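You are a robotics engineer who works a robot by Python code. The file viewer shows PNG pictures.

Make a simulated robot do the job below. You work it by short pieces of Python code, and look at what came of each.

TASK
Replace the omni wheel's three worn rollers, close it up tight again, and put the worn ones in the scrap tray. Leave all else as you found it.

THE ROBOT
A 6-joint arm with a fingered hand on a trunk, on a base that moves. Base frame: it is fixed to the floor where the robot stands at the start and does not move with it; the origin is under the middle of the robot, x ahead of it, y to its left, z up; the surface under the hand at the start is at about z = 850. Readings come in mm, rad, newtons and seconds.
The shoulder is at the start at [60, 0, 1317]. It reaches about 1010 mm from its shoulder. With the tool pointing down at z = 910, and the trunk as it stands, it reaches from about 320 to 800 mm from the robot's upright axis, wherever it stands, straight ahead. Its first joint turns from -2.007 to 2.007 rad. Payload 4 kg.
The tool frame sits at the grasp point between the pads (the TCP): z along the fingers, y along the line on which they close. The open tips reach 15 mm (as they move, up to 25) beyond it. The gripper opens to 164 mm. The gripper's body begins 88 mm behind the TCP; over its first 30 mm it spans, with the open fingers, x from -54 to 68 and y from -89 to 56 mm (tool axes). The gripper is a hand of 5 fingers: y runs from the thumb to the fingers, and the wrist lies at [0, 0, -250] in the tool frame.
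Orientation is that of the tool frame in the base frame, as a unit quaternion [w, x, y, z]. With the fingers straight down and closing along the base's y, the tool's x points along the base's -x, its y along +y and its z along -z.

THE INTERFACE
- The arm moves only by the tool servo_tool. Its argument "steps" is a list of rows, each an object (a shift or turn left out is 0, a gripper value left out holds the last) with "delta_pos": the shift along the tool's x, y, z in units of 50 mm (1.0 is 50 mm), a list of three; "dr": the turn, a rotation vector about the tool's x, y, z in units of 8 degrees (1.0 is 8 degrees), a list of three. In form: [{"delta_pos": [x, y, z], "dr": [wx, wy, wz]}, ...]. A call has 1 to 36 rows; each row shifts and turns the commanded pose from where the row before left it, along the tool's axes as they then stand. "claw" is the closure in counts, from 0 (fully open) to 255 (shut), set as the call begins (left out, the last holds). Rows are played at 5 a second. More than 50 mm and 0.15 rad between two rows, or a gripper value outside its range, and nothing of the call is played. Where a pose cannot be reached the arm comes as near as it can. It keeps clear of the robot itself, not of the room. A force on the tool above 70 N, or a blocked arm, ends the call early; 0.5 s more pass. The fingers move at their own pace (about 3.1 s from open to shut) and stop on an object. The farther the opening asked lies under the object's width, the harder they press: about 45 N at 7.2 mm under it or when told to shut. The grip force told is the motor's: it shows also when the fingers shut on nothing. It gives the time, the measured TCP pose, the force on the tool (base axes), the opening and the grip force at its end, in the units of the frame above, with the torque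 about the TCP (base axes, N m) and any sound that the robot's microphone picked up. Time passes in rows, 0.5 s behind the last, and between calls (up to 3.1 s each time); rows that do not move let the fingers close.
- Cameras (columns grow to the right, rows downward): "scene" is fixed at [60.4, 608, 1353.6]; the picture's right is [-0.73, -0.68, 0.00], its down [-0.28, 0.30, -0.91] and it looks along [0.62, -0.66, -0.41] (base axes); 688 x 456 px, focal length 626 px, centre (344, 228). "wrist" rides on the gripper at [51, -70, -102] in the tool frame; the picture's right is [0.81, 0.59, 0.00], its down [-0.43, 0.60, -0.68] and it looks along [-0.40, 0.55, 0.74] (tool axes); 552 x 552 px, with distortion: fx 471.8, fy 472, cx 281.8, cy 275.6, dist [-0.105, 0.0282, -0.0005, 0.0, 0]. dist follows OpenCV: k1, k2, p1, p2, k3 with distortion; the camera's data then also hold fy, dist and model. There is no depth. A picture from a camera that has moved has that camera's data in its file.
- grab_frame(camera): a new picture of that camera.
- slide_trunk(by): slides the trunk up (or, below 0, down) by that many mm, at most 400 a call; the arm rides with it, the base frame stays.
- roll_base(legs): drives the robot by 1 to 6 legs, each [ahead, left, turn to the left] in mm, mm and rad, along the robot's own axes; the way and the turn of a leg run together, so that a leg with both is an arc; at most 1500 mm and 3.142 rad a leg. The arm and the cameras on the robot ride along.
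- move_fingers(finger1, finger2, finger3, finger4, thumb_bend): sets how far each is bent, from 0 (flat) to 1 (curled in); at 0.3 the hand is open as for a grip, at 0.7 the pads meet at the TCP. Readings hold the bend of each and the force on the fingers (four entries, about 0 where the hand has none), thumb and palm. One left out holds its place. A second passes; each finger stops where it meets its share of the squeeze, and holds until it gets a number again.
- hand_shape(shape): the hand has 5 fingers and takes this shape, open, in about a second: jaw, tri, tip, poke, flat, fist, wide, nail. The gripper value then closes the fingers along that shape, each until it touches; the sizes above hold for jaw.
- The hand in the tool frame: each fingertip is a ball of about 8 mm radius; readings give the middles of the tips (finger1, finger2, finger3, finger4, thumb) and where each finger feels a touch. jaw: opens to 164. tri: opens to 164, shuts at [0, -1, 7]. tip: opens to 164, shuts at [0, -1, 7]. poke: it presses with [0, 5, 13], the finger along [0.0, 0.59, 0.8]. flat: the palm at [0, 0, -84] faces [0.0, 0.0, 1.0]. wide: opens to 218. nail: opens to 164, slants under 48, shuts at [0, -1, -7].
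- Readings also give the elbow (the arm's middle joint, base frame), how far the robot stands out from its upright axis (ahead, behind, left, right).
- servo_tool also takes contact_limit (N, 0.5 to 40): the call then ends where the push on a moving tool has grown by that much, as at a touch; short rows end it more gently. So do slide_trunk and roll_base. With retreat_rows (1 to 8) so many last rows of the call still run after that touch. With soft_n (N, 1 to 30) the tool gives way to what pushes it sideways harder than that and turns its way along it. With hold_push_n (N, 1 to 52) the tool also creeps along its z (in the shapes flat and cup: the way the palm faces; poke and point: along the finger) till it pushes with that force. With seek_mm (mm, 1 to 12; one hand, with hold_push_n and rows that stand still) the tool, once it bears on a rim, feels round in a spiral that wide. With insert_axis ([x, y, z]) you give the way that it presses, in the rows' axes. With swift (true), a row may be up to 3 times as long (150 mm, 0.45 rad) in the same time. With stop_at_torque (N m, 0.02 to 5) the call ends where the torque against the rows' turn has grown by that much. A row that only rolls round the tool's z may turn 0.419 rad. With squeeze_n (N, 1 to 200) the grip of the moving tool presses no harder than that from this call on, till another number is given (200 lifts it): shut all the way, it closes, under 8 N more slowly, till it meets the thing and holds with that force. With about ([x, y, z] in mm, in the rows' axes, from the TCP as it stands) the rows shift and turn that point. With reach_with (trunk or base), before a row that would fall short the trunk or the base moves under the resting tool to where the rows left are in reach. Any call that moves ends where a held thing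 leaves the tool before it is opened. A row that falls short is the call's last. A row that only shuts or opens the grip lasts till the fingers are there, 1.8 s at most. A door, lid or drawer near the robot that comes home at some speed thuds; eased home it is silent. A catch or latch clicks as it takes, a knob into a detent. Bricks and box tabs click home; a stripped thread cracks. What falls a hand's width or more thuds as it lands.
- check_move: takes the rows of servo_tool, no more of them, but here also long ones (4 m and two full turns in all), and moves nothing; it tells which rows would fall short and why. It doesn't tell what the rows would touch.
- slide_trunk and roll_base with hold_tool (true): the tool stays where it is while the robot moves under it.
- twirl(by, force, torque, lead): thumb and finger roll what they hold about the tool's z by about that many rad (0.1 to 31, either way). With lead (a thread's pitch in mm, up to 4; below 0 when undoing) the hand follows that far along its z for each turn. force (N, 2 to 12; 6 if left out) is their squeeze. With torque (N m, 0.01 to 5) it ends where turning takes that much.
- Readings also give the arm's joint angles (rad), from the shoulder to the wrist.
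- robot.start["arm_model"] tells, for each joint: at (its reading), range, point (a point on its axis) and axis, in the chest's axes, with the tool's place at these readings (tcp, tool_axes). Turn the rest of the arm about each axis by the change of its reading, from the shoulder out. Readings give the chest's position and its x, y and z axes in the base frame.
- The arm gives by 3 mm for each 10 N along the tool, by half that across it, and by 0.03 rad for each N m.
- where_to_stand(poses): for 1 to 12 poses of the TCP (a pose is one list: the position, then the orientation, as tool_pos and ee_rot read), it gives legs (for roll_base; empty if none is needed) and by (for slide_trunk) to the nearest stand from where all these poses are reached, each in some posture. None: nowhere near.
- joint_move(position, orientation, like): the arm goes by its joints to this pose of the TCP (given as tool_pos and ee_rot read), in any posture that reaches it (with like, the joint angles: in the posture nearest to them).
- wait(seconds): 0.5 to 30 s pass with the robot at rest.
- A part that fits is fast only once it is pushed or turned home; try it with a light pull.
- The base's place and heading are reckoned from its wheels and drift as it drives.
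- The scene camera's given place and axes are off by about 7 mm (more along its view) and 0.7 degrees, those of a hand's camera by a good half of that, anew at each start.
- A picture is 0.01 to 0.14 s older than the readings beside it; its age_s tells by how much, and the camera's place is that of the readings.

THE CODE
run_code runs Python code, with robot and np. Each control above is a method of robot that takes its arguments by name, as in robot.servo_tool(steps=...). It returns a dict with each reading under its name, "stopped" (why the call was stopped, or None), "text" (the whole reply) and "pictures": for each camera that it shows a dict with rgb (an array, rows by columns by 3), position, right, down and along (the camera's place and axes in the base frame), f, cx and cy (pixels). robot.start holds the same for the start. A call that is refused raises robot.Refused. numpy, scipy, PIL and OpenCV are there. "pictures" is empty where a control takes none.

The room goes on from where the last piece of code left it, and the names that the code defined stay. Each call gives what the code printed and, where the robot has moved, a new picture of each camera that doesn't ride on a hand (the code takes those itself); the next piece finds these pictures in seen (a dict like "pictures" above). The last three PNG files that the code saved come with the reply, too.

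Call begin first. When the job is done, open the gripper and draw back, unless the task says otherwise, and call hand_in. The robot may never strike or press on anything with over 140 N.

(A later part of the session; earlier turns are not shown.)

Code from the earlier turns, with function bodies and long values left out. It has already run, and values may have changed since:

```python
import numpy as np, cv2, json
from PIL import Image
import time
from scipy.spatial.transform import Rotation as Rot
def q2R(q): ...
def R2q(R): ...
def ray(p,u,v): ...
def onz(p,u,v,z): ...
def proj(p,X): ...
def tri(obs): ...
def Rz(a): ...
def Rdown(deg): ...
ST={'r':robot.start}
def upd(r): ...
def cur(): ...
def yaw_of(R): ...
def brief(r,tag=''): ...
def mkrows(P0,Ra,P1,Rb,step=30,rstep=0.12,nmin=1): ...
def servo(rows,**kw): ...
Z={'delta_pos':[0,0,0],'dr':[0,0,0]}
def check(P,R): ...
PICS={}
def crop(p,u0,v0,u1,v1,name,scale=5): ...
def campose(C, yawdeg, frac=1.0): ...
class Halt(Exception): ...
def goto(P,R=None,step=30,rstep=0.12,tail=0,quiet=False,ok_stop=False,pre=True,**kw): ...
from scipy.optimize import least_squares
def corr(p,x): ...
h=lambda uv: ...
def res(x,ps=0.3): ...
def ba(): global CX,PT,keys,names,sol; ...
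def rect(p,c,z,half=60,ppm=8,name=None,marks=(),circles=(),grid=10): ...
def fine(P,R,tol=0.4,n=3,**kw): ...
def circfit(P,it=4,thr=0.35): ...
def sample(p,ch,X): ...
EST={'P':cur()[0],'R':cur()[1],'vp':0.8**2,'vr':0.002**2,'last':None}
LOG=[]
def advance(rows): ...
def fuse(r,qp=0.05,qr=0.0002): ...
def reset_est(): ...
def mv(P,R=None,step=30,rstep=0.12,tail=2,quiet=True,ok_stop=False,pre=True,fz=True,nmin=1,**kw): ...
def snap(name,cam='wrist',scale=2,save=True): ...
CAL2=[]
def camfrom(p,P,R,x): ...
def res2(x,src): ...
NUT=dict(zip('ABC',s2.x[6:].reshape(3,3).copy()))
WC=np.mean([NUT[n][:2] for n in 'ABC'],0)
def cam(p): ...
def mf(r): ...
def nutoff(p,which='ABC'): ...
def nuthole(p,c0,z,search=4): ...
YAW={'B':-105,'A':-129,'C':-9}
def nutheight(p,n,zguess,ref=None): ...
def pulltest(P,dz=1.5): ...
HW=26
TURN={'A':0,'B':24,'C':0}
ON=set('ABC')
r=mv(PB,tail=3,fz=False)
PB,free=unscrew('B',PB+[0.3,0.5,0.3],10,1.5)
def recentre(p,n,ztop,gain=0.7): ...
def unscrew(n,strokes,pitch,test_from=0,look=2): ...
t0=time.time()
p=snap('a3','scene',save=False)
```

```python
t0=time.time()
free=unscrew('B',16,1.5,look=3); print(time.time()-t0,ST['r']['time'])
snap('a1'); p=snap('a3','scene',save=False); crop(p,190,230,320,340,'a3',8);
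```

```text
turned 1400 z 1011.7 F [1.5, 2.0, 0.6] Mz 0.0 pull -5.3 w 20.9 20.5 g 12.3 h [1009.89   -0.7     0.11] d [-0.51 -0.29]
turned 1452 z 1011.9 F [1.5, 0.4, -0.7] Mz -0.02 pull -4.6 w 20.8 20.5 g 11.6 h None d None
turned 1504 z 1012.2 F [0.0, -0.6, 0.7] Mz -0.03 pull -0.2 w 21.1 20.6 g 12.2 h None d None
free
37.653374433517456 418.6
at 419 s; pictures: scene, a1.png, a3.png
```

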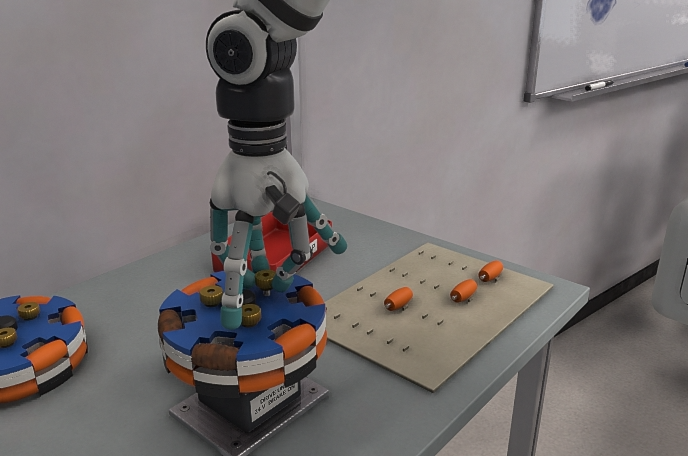

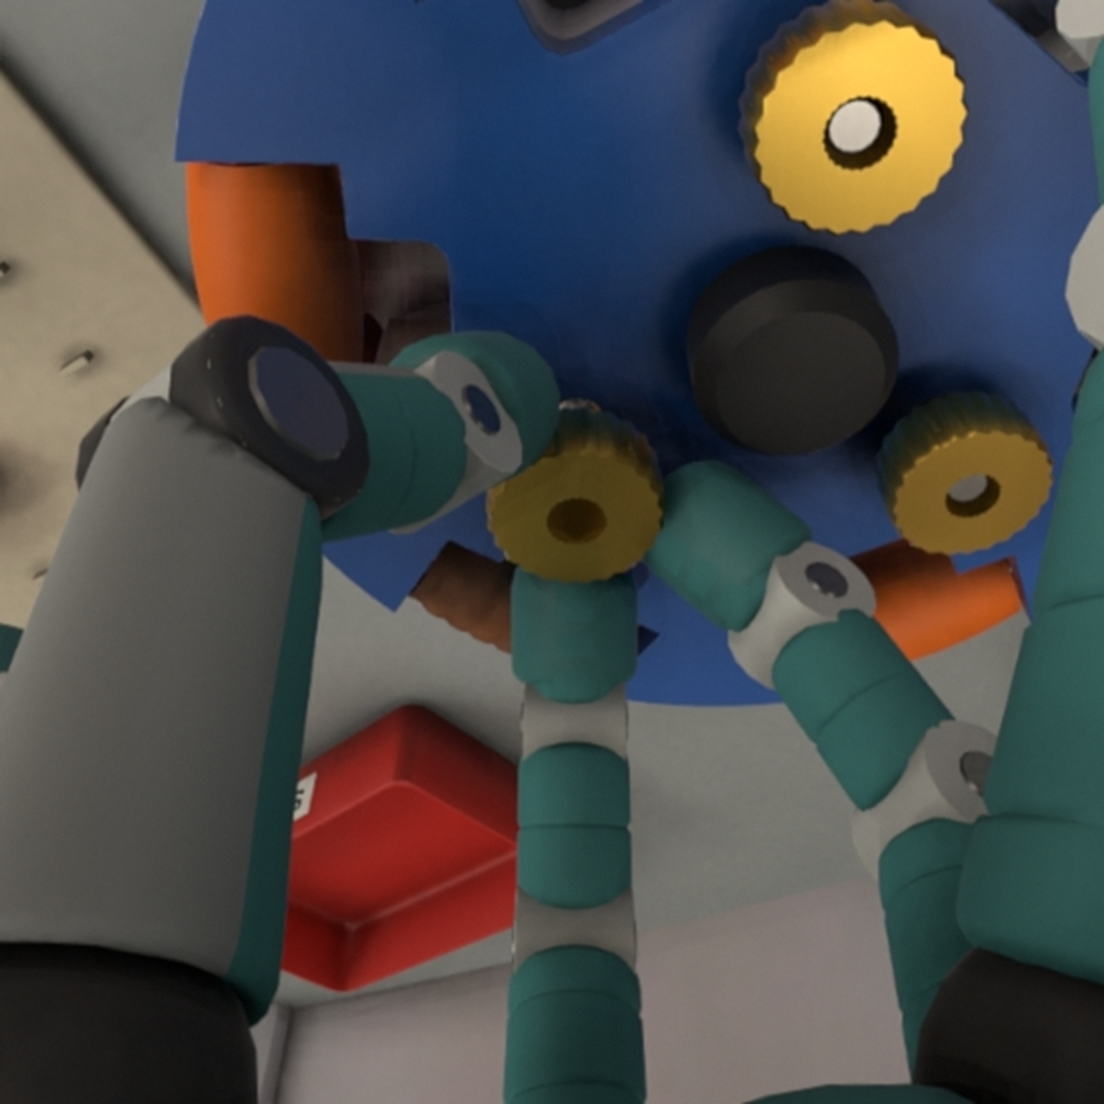

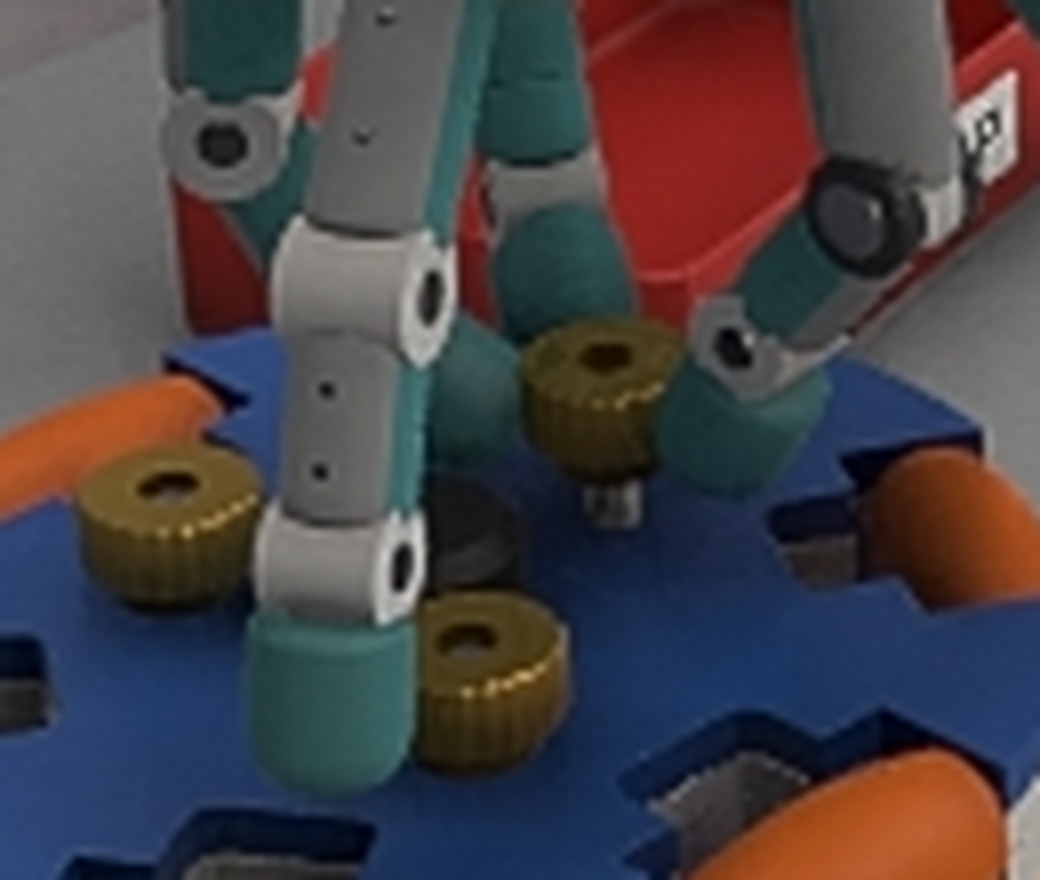

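```python
P=EST['P'].copy()
r=mv(P+[0,0,10],step=2,tail=2,fz=False,contact_limit=5); brief(r)
r=mv(P+[0,0,50],step=8,tail=3); brief(r); ON.discard('B')
snap('a1'); p=snap('a3','scene',save=False); crop(p,190,200,320,340,'a3',7);
for n,obs in dict(pad1=[('w4',378,686),('w1',931,603)],pad2=[('w4',553,245),('w1',745,803)]).items():
    print(n,tri([(cam(PICS[k]),u/2,v/2) for k,u,v in obs]))
print('pad3',onz(cam(PICS['w4']),108/2,330/2,862))
print('edge',onz(cam(PICS['w4']),225/2,880/2,851),onz(cam(PICS['w4']),405/2,1100/2,851),onz(cam(PICS['w6']),232/2,928/2,851),onz(cam(PICS['w6']),950/2,895/2,851))
print('spare',tri([(cam(PICS['w1']),381/2,842/2),(cam(PICS['w0']),773/2,983/2)]))
print('tray',[tri([(cam(PICS['w0']),a[0]/2,a[1]/2),(cam(PICS['w2']),b[0]/2,b[1]/2)]) for a,b in [((345,575),(334,851)),((630,715),(474,730)),((512,802),(625,799)),((243,690),(469,898))]])
```

```text
t 420.2 pos [562.7, 214.1, 1023.6] yaw -79.0 F [-0.6, 0.6, -0.5] M [0.0, 0.0, 0.01] w 20.6 g 12.4 stop None
    ['mean force: [-0.06, 0.22, -0.65]', 'touch: [-, [8.3, 9.4, 6.6], [-6.8, 11.1, 6.6], -, [-0.2, -13.1, 6.0]]', "joints allow a turn about the tool's z of: [2.793, -3.142]"]
 t 422.1 pos [564.2, 214.9, 1064.5] yaw -79.0 F [0.0, 0.0, -0.3] M [0.02, 0.0, 0.03] w 21.0 g 12.5 stop None
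    ['mean force: [0.15, 0.06, -0.37]', 'touch: [-, [7.8, 10.6, 6.7], [-8.0, 10.7, 6.3], -, [-0.1, -12.8, 6.4]]', "joints allow a turn about the tool's z of: [2.793, -3.142]"]
pad1 (array([474.44, 471.79, 861.44]), [[-0.1, 0.0], [-0.1, 0.0]])
pad2 (array([663.37, 591.26, 862.37]), [[0.3, -0.1], [0.2, -0.0]])
pad3 [467.23 687.09 862.  ]
edge [352.84 438.92 851.  ] [358.68 297.85 851.  ] [373.56  62.44 851.  ] [ 389.44 -259.1   851.  ]
spare (array([850.71, 414.22, 914.33]), [[-0.1, 0.2], [0.0, -0.2]])
tray [(array([ 810.01, -132.75,  896.22]), [[0.1, -0.1], [0.1, 0.1]]), (array([755.52,  49.87, 896.07]), [[0.2, -0.4], [0.2, 0.4]]), (array([873.69,  84.17, 896.27]), [[-0.6, 1.1], [-0.5, -1.1]]), (array([ 928.42, -100.69,  894.26]), [[0.2, -0.4], [0.1, 0.3]])]
at 422 s; pictures: scene, a1.png, a3.png
```

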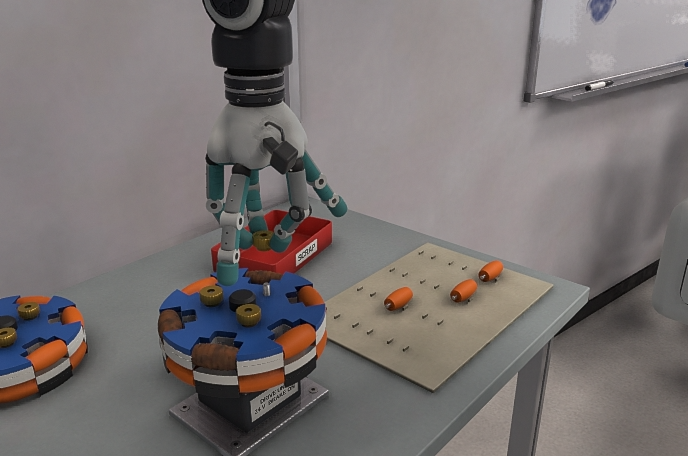

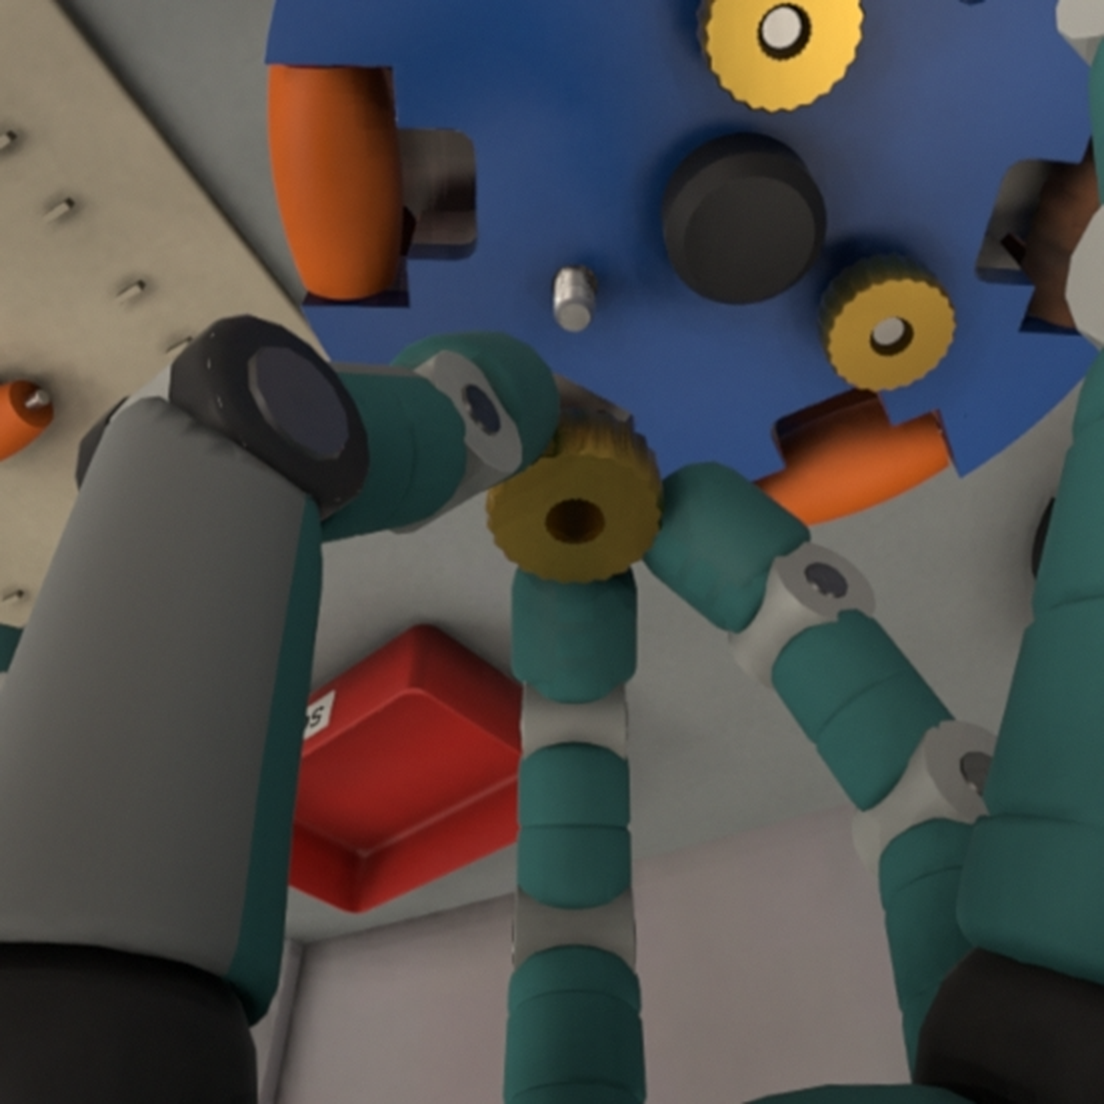

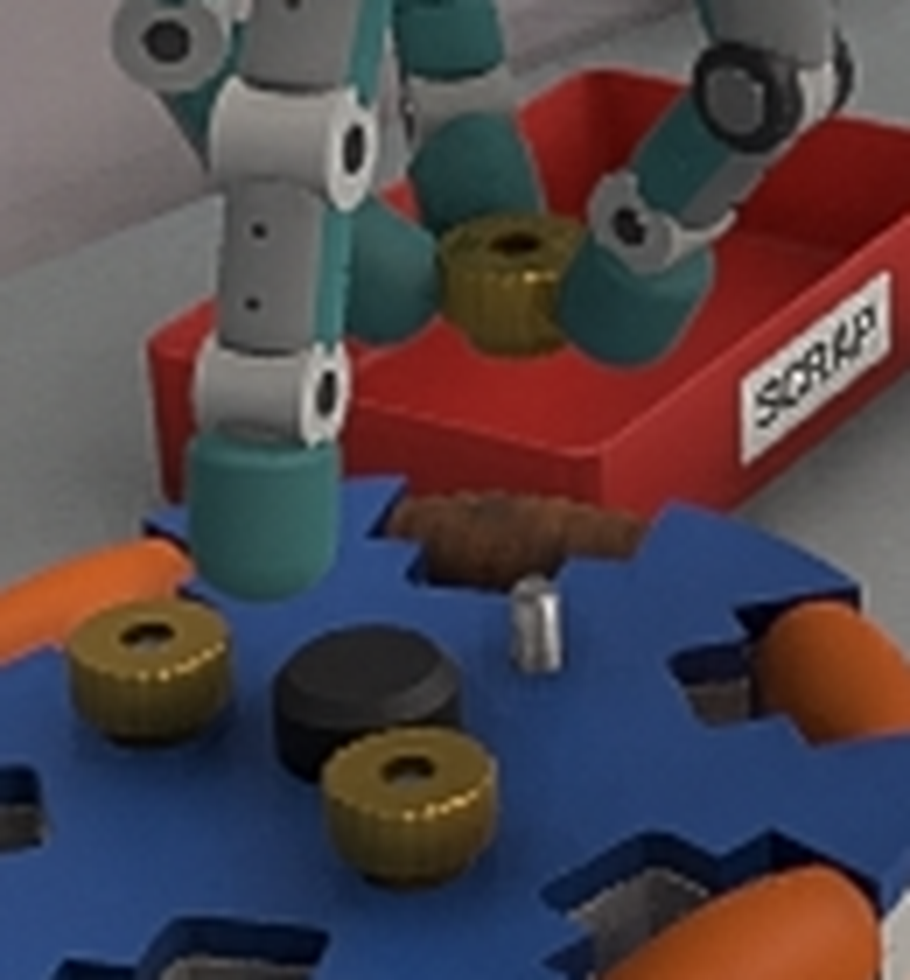

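```python
SPOT={'B':np.array([447.,0.]),'A':np.array([445.,60.]),'C':np.array([503.,3.])}
def lower_until(xy,z0,zmin,dz=1.0,thr=1.2,R=None):
    r=mv(np.r_[xy,z0],R,step=8,tail=4); f0=mf(r)[2]; z=z0
    while z>zmin:
        z-=dz; r=mv(np.r_[xy,z],tail=3,fz=False,pre=False); f=mf(r)
        if f[2]-f0>thr: print('touch at z %.1f'%z,f,r['tool_pos']); return z,r
    print('no touch down to',z,f); return None,r
def park_nut(n):
    r=mv(np.r_[SPOT[n],1060],Rdown(-90),step=25)
    r=mv(np.r_[SPOT[n],900],step=25)
    z,r=lower_until(SPOT[n],877,868)
    return z
z=park_nut('B')
snap('a1');
```

```text
touch at z 874.0 [0.45 0.41 2.11] [448.5, -0.7, 872.8]
at 431 s; pictures: scene, a1.png
```

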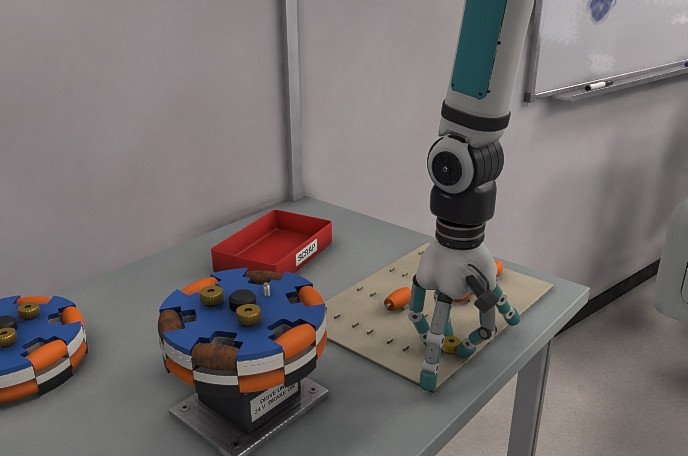

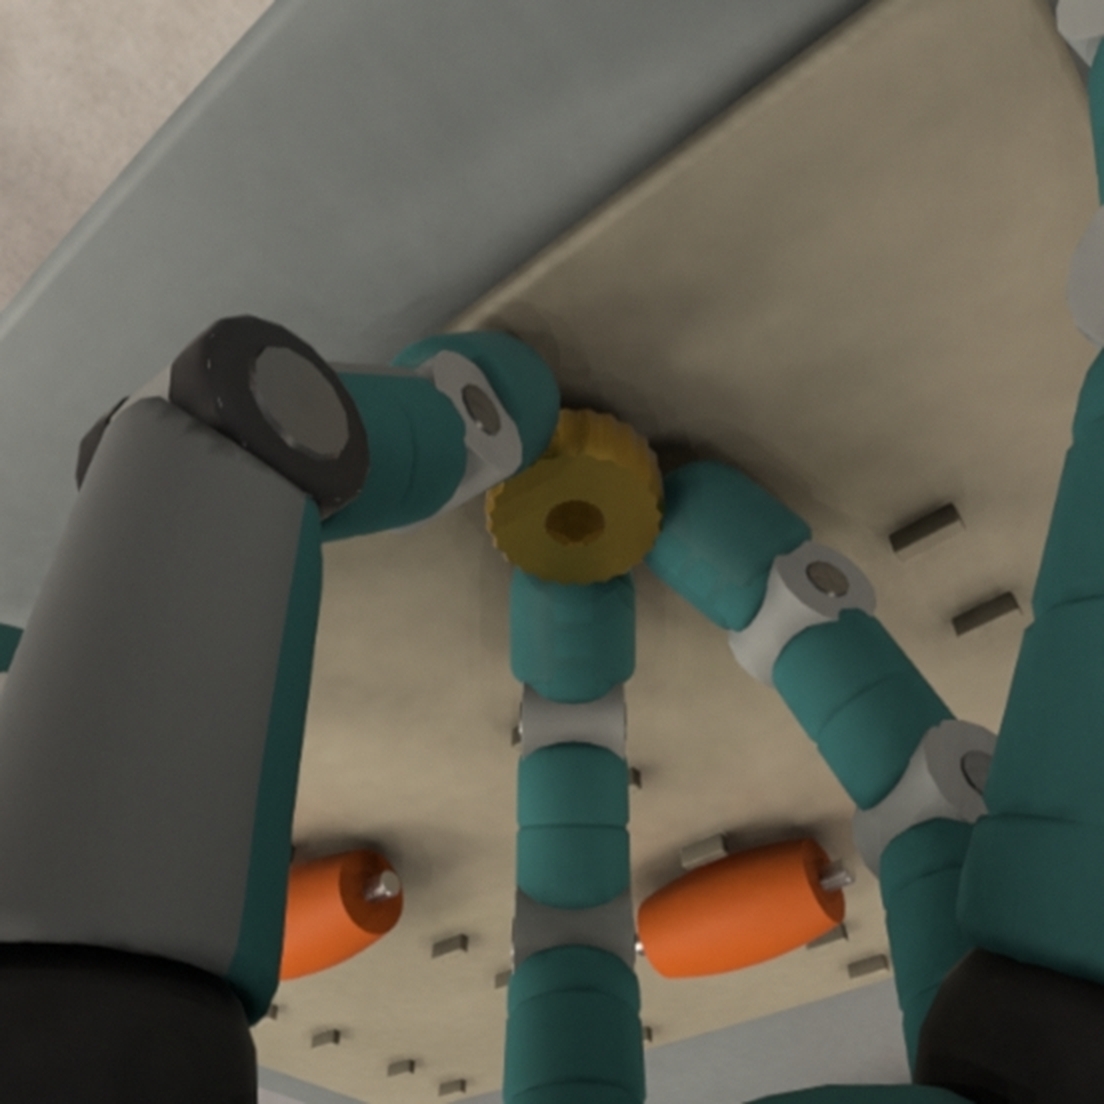

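```python
def release_up(claw=200,dz=40):
    r=servo([Z]*4,claw=claw); P=EST['P'].copy()
    r=mv(P+[0,0,20],step=5,tail=0,fz=False); r=mv(P+[0,0,dz],step=15,tail=2); return r
def approach_nut(n):
    r=mv(np.r_[EST['P'][:2],1060],step=30)
    r=mv(np.r_[NUT[n][:2],1060],Rdown(YAW[n]),step=30,claw=195)
    for z in (1040,1022,1012,1005.9):
        r=mv(np.r_[NUT[n][:2],z],step=6,tail=3)
        p=snap('u',save=False); d=recentre(p,n,NUT[n][2],0.8); print(z,r['tool_pos'],mf(r),'d',d,nutoff(p,ON))
        if np.linalg.norm(mf(r))>2.5: raise Halt('contact')
release_up(); snap('a2')
YAW['A']=15
approach_nut('A'); snap('a1');
```

```text
1040 [591.5, 270.4, 1039.0] [ 0.07  0.09 -0.08] d [1.54 1.68] {'C': array([0.66, 1.58]), 'A': array([1.54, 1.68])}
1022 [591.9, 271.4, 1020.7] [ 0.27  0.19 -0.18] d [-0.06  0.31] {'C': array([-0.96,  0.15]), 'A': array([-0.06,  0.31])}
1012 [593.8, 272.4, 1009.4] [-0.45 -0.15  0.04] d [-0.42 -0.05] {'C': array([-1.45, -0.2 ]), 'A': array([-0.42, -0.05])}
1005.9 [593.7, 273.8, 1003.9] [ 0.08  0.24 -0.29] d [-0.2 -0.1] {'C': array([-1.31, -0.24]), 'A': array([-0.2, -0.1])}
at 445 s; pictures: scene, a2.png, a1.png
```

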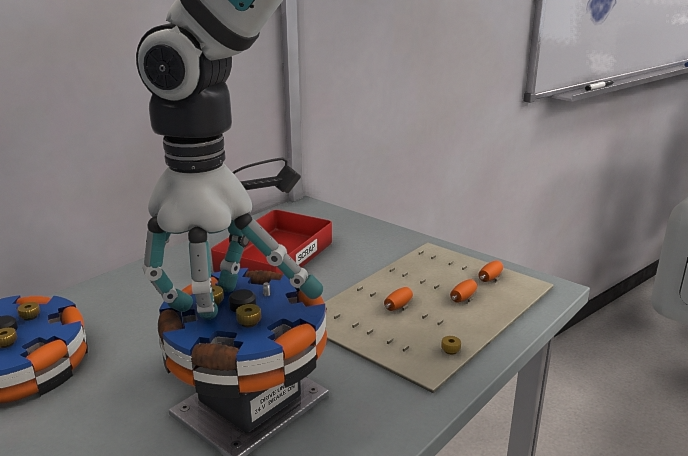

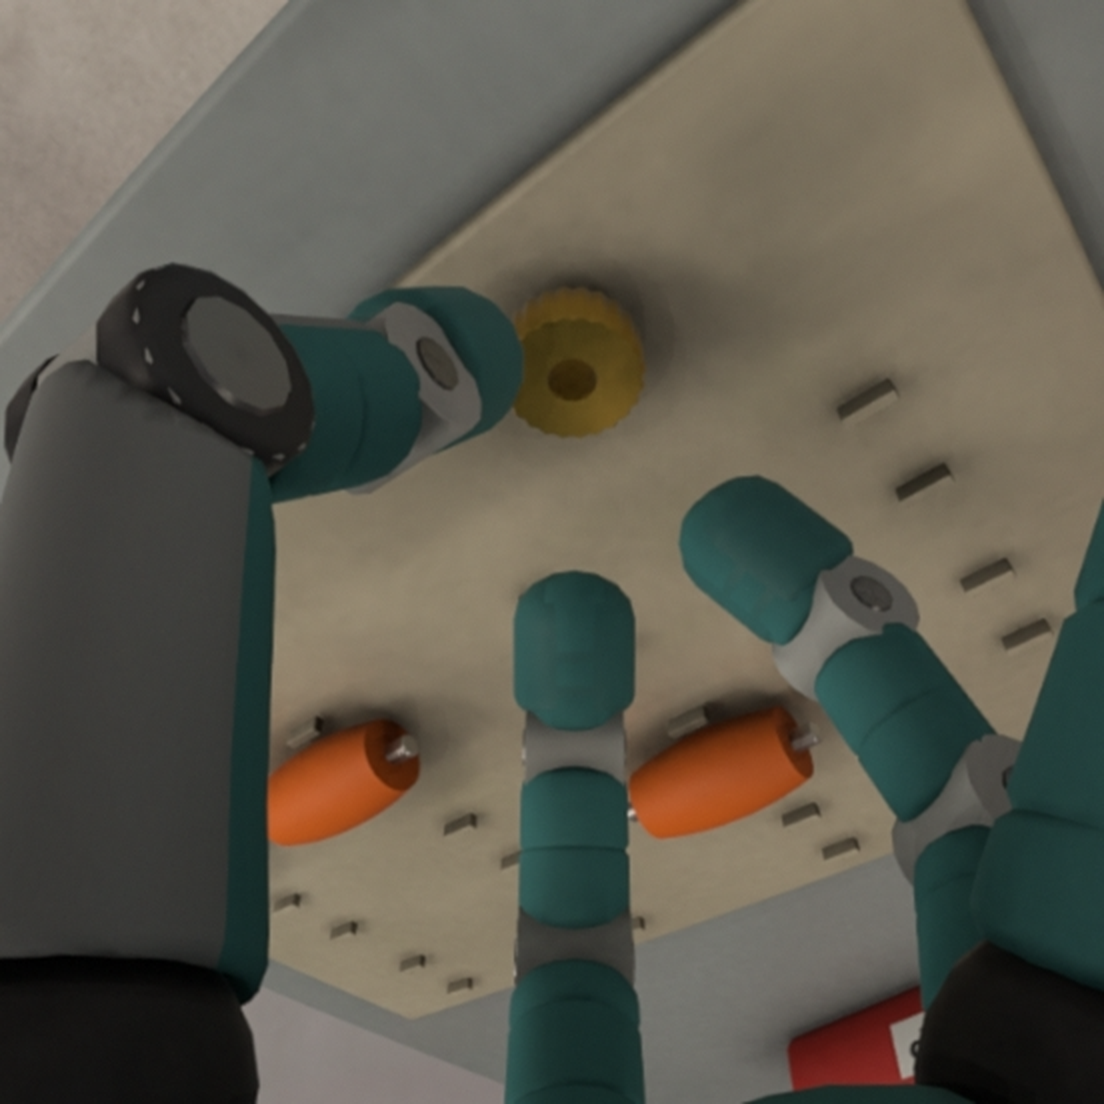

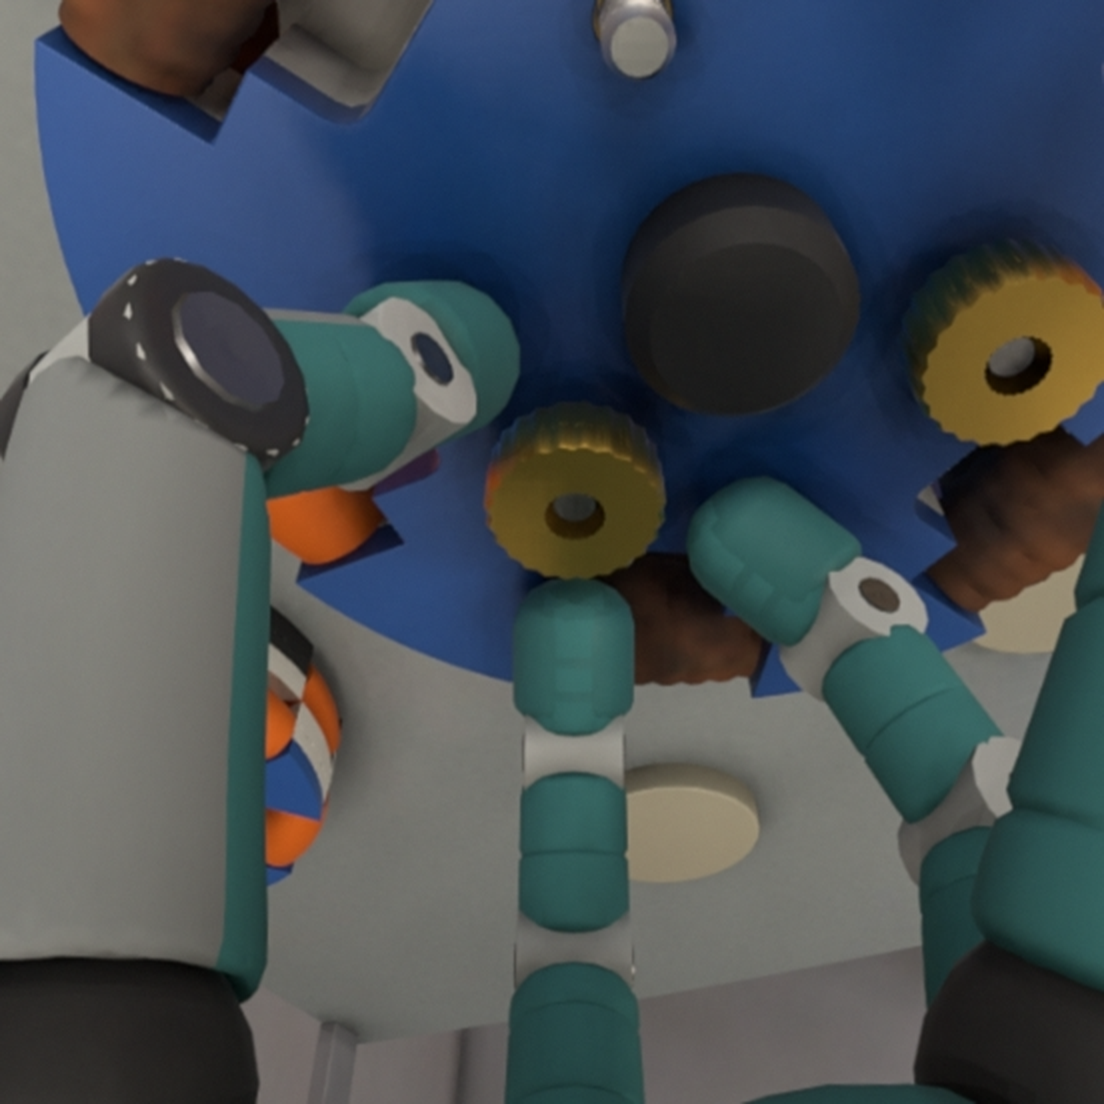

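```python
rect(PICS['w5'],WC,988.3,100,5,'a2',grid=20);
rect(PICS['d4'],WC,988.3,100,5,'a3',grid=20);
print(np.array([np.r_[a,b*1000] for a,b in LOG[-16:]]))
```

```text
[[-0.44 -0.16 -1.51 -2.81 -3.48 -5.76]
 [-1.04  0.14 -0.53 -3.64 -1.66 -8.41]
 [ 0.56 -1.46 -0.64 -0.16 -4.47 -1.29]
 [-0.74  0.64  0.24  0.67 -6.29 -3.94]
 [ 0.06  0.04 -0.28 -0.99 -2.65 -3.94]
 [ 1.36  0.04 -1.67  0.    0.    0.6 ]
 [ 0.3  -0.8  -0.3   1.41  4.24 -2.83]
 [ 0.9   0.1  -1.2   1.28  3.84 -2.56]
 [ 1.6  -0.1  -2.2   1.16  3.47 -2.31]
 [ 1.6   0.6  -1.7   1.05  3.14 -2.09]
 [ 0.6   0.46 -2.8  -3.3  -1.4   0.94]
 [-1.84 -0.9  -1.9  -3.7  -2.5  -3.17]
 [ 0.06  0.   -1.   -1.37 -2.01 -4.85]
 [ 0.46  1.   -1.3  -1.24 -1.81 -4.39]
 [ 2.36  2.   -2.6  -1.38  0.34 -1.99]
 [ 2.26  3.4  -2.   -1.25  0.31  0.18]]
at 445 s; pictures: a2.png, a3.png
```

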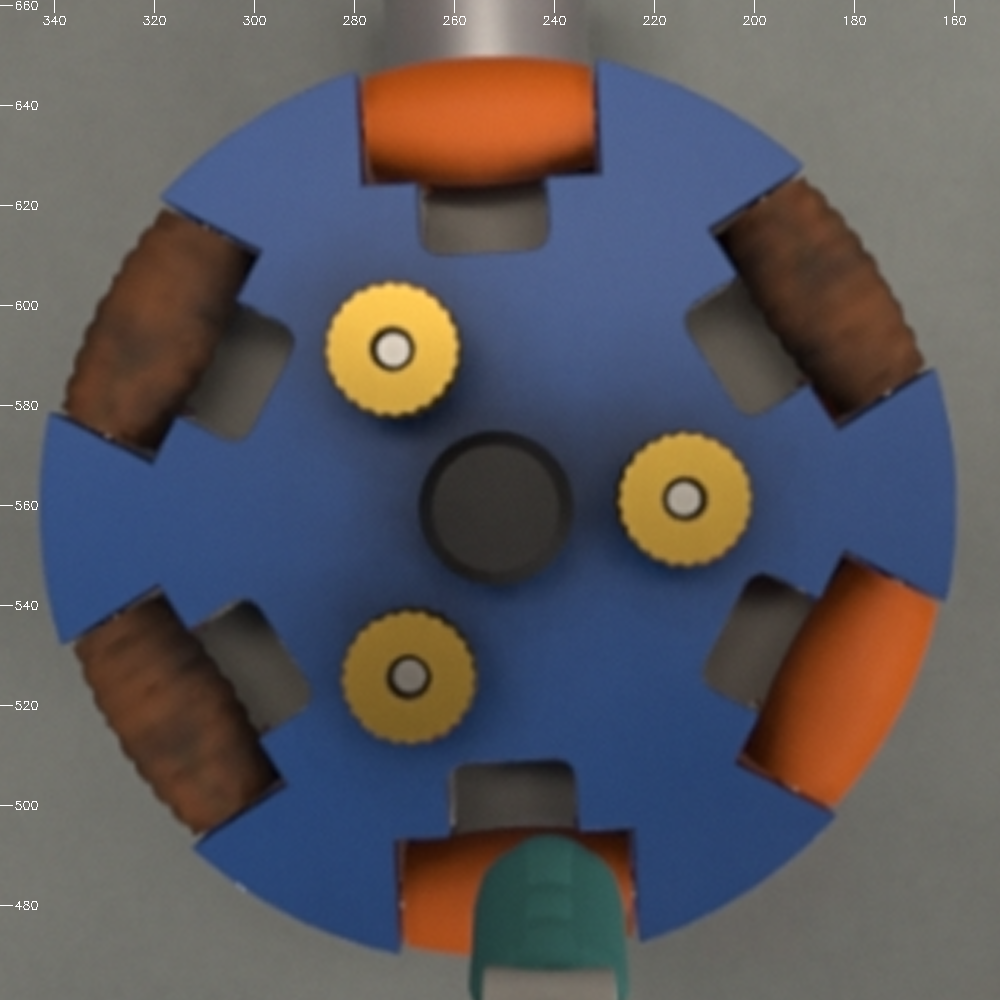

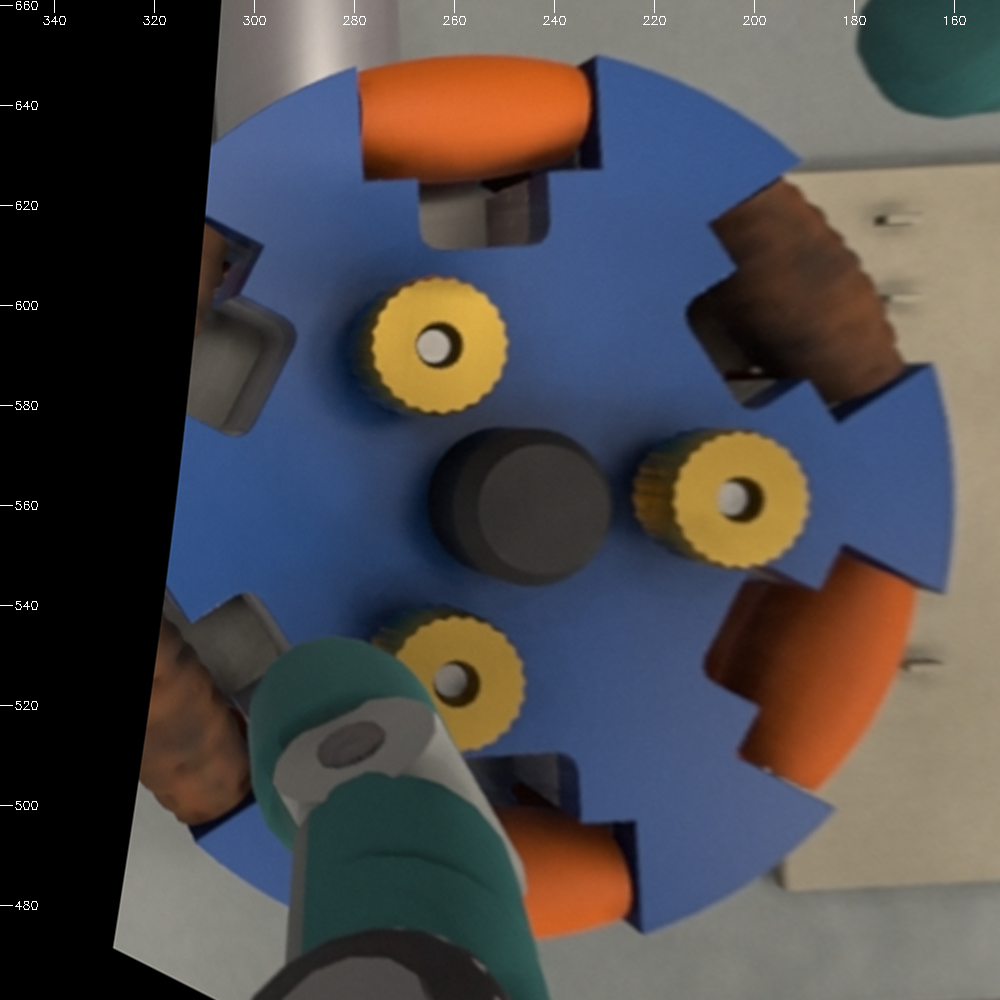

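```python
TH0=np.radians(2.9); ZC=988.3
def outline(Ro=91.3,w=23.9,r1=65.8,w2=13.0,r2=51.2,ds=2.0):
    pts=[];nr=[]
    def seg(a,b,n,m=1.5):
        a=np.array(a,float);b=np.array(b,float);L=np.linalg.norm(b-a)
        for t in np.arange(m,L-m+1e-6,ds): pts.append(a+(b-a)*t/L); nr.append(n)
    xo=np.sqrt(Ro**2-w**2)
    for s in (1,-1):
        seg((r1,s*w),(xo,s*w),(0,-s)); seg((r1,s*w2),(r1,s*w),(1,0)); seg((r2+3,s*w2),(r1,s*w2),(0,-s))
    seg((r2,-w2+3),(r2,w2-3),(1,0))
    a0=np.arcsin(w/Ro)
    for a in np.arange(a0+0.02,np.pi/3-a0-0.02,ds/Ro): pts.append((Ro*np.cos(a),Ro*np.sin(a))); nr.append((np.cos(a),np.sin(a)))
    pts=np.array(pts);nr=np.array(nr,float)
    return np.vstack([pts@Rz(k*np.pi/3)[:2,:2].T for k in range(6)]),np.vstack([nr@Rz(k*np.pi/3)[:2,:2].T for k in range(6)])
OL=outline()
isblue=lambda c:(c[:,2]>1.3*c[:,0])&(c[:,2]>1.2*c[:,1])&(c[:,2]>45)
def edgefit(p,c,th,z,model=None,inside=isblue,wins=(4,2.5,1.5,1.0),tilt=0.003,zs=5,draw=None,q=None,ths=0.05):
    pts,nr=model or OL; q=q or cam(p); im=cv2.GaussianBlur(p['rgb'].astype(np.float32),(0,0),0.6)
    x=np.zeros(6)
    def W(x,Pl):
        return np.c_[Pl,np.zeros(len(Pl))]@(Rot.from_rotvec([x[4],x[5],0]).as_matrix()@Rz(th+x[3])).T+np.r_[c[0],c[1],z]+x[:3]
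    for win in wins:
        s=np.linspace(-win-0.8,win+0.8,41); L=(pts[:,None,:]+s[None,:,None]*nr[:,None,:]).reshape(-1,2)
        Xw=W(x,L); uv=proj(q,Xw).reshape(len(pts),41,2).astype(np.float32)
        dd=Xw-q['position']; front=((dd@q['along'])/np.linalg.norm(dd,axis=1)>0.7).reshape(len(pts),41).all(1)
        ok=((uv>1)&(uv<550)).all((1,2))&front
        prof=cv2.remap(im,uv[...,0],uv[...,1],cv2.INTER_LINEAR)
        ins=prof[:,:3].mean(1); ok&=inside(ins)
        dist=np.linalg.norm(prof-ins[:,None],axis=2); g=np.gradient(dist,axis=1)/(s[1]-s[0])
        far=dist[:,-6:].mean(1); first=(dist>np.maximum(14,0.25*np.linalg.norm(ins,axis=1))[:,None]).argmax(1)
        idx=np.arange(41)[None]; near=np.abs(idx-first[:,None])*(s[1]-s[0])<0.8
        gg=np.maximum(g,0)*near; se=(gg**2*s).sum(1)/((gg**2).sum(1)+1e-9); ok&=(first>2)&(gg.max(1)>12)
        out=prof[np.arange(len(pts)),np.minimum(first+int(1.0/(s[1]-s[0])),40)]
        ok&=~((out[:,1]>1.35*out[:,0])&(out[:,1]>0.92*out[:,2]))
        if ok.sum()<15: return None
        E=pts[ok]+se[ok,None]*nr[ok]; uvE=proj(q,W(x,E)); t=proj(q,W(x,E+0.5*nr[ok]@[[0,1],[-1,0]]))-uvE; nn=t@[[0,1],[-1,0]]; nn/=np.linalg.norm(nn,axis=1)[:,None]
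        f=lambda x:np.r_[((proj(q,W(x,pts[ok]))-uvE)*nn).sum(1)]
        pri=lambda x:np.r_[x[2]/zs,x[3]/ths,x[4:]/tilt]
        def F(x):
            e=f(x); return np.r_[np.sign(e)*np.sqrt(2*np.log1p((e/0.7)**2/2))*0.7/1.5,pri(x)]
        x=least_squares(F,x,x_scale=[1,1,1,.01,.01,.01]).x
    e=f(x)
    if draw:
        I=cv2.resize(p['rgb'],None,fx=2,fy=2,interpolation=cv2.INTER_CUBIC)
        for (u,v),o in zip(proj(q,W(x,pts))*2+0.5,ok):
            if abs(u)<3000 and abs(v)<3000: cv2.circle(I,(int(round(u)),int(round(v))),1,(0,255,0) if o else (255,0,0),-1)
        Image.fromarray(I).save(draw+'.png')
    return dict(d=x[:3],yaw=np.degrees(x[3]),tilt=np.degrees(x[4:]),n=int(ok.sum()),med=round(float(np.median(np.abs(e))),2))
for k in ['w5','w3','w8','w9']+CAL2+['a1']:
    print(k,edgefit(PICS[k],WC,TH0,ZC,draw='e1' if k=='a1' else None))
```

```text
w5 {'d': array([-1.21,  0.36,  1.76]), 'yaw': np.float64(-0.08964698557253575), 'tilt': array([ 0.02, -0.15]), 'n': 407, 'med': 0.28}
w3 {'d': array([-0.07,  2.29,  1.75]), 'yaw': np.float64(0.07448837839155058), 'tilt': array([ 0.07, -0.13]), 'n': 410, 'med': 0.24}
w8 {'d': array([0.91, 2.86, 1.31]), 'yaw': np.float64(-0.05253656793379263), 'tilt': array([0.08, 0.06]), 'n': 391, 'med': 0.25}
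w9 {'d': array([1.35, 0.86, 0.92]), 'yaw': np.float64(-0.029048413830303446), 'tilt': array([-0.02, -0.06]), 'n': 386, 'med': 0.28}
d0 {'d': array([ 0.19,  0.06, -0.13]), 'yaw': np.float64(0.0010236438667960506), 'tilt': array([ 0.07, -0.11]), 'n': 260, 'med': 0.38}
d1 {'d': array([0.28, 0.22, 0.89]), 'yaw': np.float64(0.04620816423262549), 'tilt': array([0.2 , 0.06]), 'n': 291, 'med': 0.34}
d2 {'d': array([0.8 , 0.7 , 0.77]), 'yaw': np.float64(-0.17258281568163844), 'tilt': array([ 0.13, -0.23]), 'n': 304, 'med': 0.32}
d3 {'d': array([0.56, 0.65, 0.52]), 'yaw': np.float64(-0.06404523501731807), 'tilt': array([-0.15,  0.03]), 'n': 259, 'med': 0.35}
d4 {'d': array([-0.22,  0.07,  0.  ]), 'yaw': np.float64(0.04265165071691596), 'tilt': array([0.21, 0.06]), 'n': 305, 'med': 0.31}
d5 {'d': array([ 0.06,  0.32, -0.31]), 'yaw': np.float64(0.12281651032474722), 'tilt': array([ 0.03, -0.11]), 'n': 269, 'med': 0.33}
d6 {'d': array([-1.  ,  0.78,  0.15]), 'yaw': np.float64(0.1084358625714823), 'tilt': array([ 0.1 , -0.03]), 'n': 260, 'med': 0.28}
d7 {'d': array([-0.28, -0.34,  0.05]), 'yaw': np.float64(0.045377312964094633), 'tilt': array([ 0.06, -0.05]), 'n': 310, 'med': 0.28}
d8 {'d': array([-0.1 , -0.8 ,  0.16]), 'yaw': np.float64(-0.03987527767691854), 'tilt': array([-0.1 , -0.01]), 'n': 283, 'med': 0.25}
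d9 {'d': array([-0.07,  0.24,  0.01]), 'yaw': np.float64(-0.08690136940551996), 'tilt': array([0.06, 0.1 ]), 'n': 261, 'med': 0.34}
d10 {'d': array([-0.47, -0.68,  0.16]), 'yaw': np.float64(-0.06299468689326829), 'tilt': array([-0.04,  0.05]), 'n': 284, 'med': 0.25}
d11 {'d': array([-0.32, -0.11,  0.1 ]), 'yaw': np.float64(0.03771514773529872), 'tilt': array([0.07, 0.12]), 'n': 280, 'med': 0.27}
d12 {'d': array([-0.19,  0.53,  0.  ]), 'yaw': np.float64(0.07815932502599565), 'tilt': array([0.19, 0.16]), 'n': 298, 'med': 0.29}
d13 {'d': array([-0.66, -0.24,  0.27]), 'yaw': np.float64(-0.05790315386401374), 'tilt': array([-0.03, -0.23]), 'n': 257, 'med': 0.37}
d14 {'d': array([-0.26, -1.21,  0.67]), 'yaw': np.float64(-0.06354810215345133), 'tilt': array([ 0.02, -0.19]), 'n': 261, 'med': 0.43}
a1 {'d': array([-0.64, -1.77,  1.94]), 'yaw': np.float64(0.01261793721018885), 'tilt': array([-0.04, -0.1 ]), 'n': 129, 'med': 0.19}
at 445 s; pictures: e1.png
```

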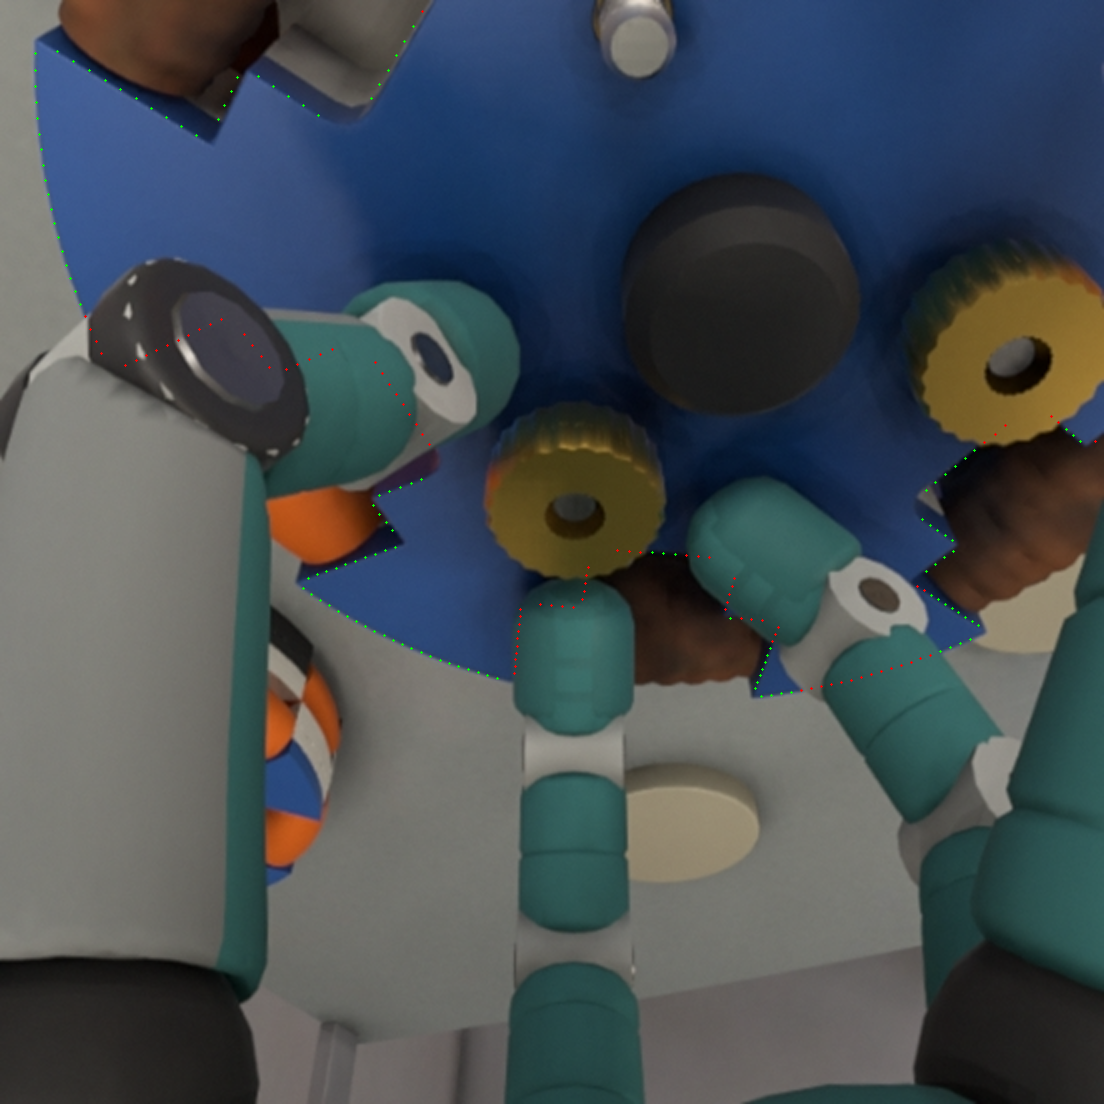

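```python
def reloc(gain=1.0,verbose=True,name='u',**kw):
    p=snap(name,save=False); o=edgefit(p,WC,TH0,ZC,**kw)
    if o is None or o['n']<50 or o['med']>0.6: print('reloc failed',o); return None
    dy=np.radians(o['yaw'])*0.5*gain
    EST['P']=EST['P']-gain*(o['d']+np.cross([0,0,np.radians(o['yaw'])],EST['P']-np.r_[WC,ZC])); EST['R']=Rz(-dy)@EST['R']
    if verbose: print('reloc',o['d'],'yaw %.2f'%o['yaw'],o['tilt'],o['n'],o['med'])
    return o
def fuse_rot(r,k=0.15):
    er=Rot.from_matrix(q2R(r['ee_rot'])@EST['R'].T).as_rotvec(); EST['R']=Rot.from_rotvec(k*er).as_matrix()@EST['R']
def loosen(n):
    P=np.r_[NUT[n][:2],1005.9]
    reloc(); r=mv(P,Rdown(YAW[n]-HW),tail=3,fz=False,claw=205); reloc(); r=mv(P,tail=2,fz=False)
    r=servo([Z]*8,claw=240,squeeze_n=15); brief(r)
    for a in (1,2,3,4,6,8,11,15,20,30,41,52):
        r=mv(P+[0,0,1.5*a/360],Rdown(YAW[n]-HW+a),tail=1,fz=False,pre=False); print(a,r['moment'][2],r['contact_force'],r['grip_force'],end=' | ')
    TURN[n]=52
loosen('A')
```

```text
reloc [-0.63 -1.77  1.92] yaw 0.01 [-0.04 -0.1 ] 129 0.2
reloc [ 0.29  1.23 -0.68] yaw -0.25 [ 0.06 -0.05] 130 0.42
 t 449.9 pos [592.2, 269.2, 1005.2] yaw -10.8 F [-1.2, 0.6, -0.2] M [0.02, -0.01, -0.01] w 21.4 g 14.8 stop None
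    ['mean force: [-0.2, 0.13, 0.06]', 'touch: [-, [8.0, 9.7, 6.8], [-7.8, 10.5, 5.7], -, [-0.2, -12.1, 6.5]]', "joints allow a turn about the tool's z of: [3.84, -2.094]"]
1 -0.02 [0.5, 0.6, 0.3] 14.7 | 2 -0.03 [1.1, 1.3, -0.2] 15.3 | 3 -0.06 [1.4, 0.8, 0.6] 14.9 | 4 -0.01 [0.7, 1.8, -0.3] 14.7 | 6 -0.03 [1.0, 1.6, -0.2] 15.0 | 8 -0.04 [2.4, 2.4, -0.3] 15.1 | 11 -0.03 [1.2, -0.2, 0.0] 15.0 | 15 -0.01 [0.3, -0.9, -0.4] 15.2 | 20 -0.04 [-0.3, 1.0, -1.3] 14.7 | 30 -0.05 [0.6, 0.3, -0.6] 14.5 | 41 0.0 [1.2, 2.1, -1.7] 14.8 | 52 -0.03 [-0.3, -0.3, -0.4] 15.3 |
at 458 s; pictures: scene
```

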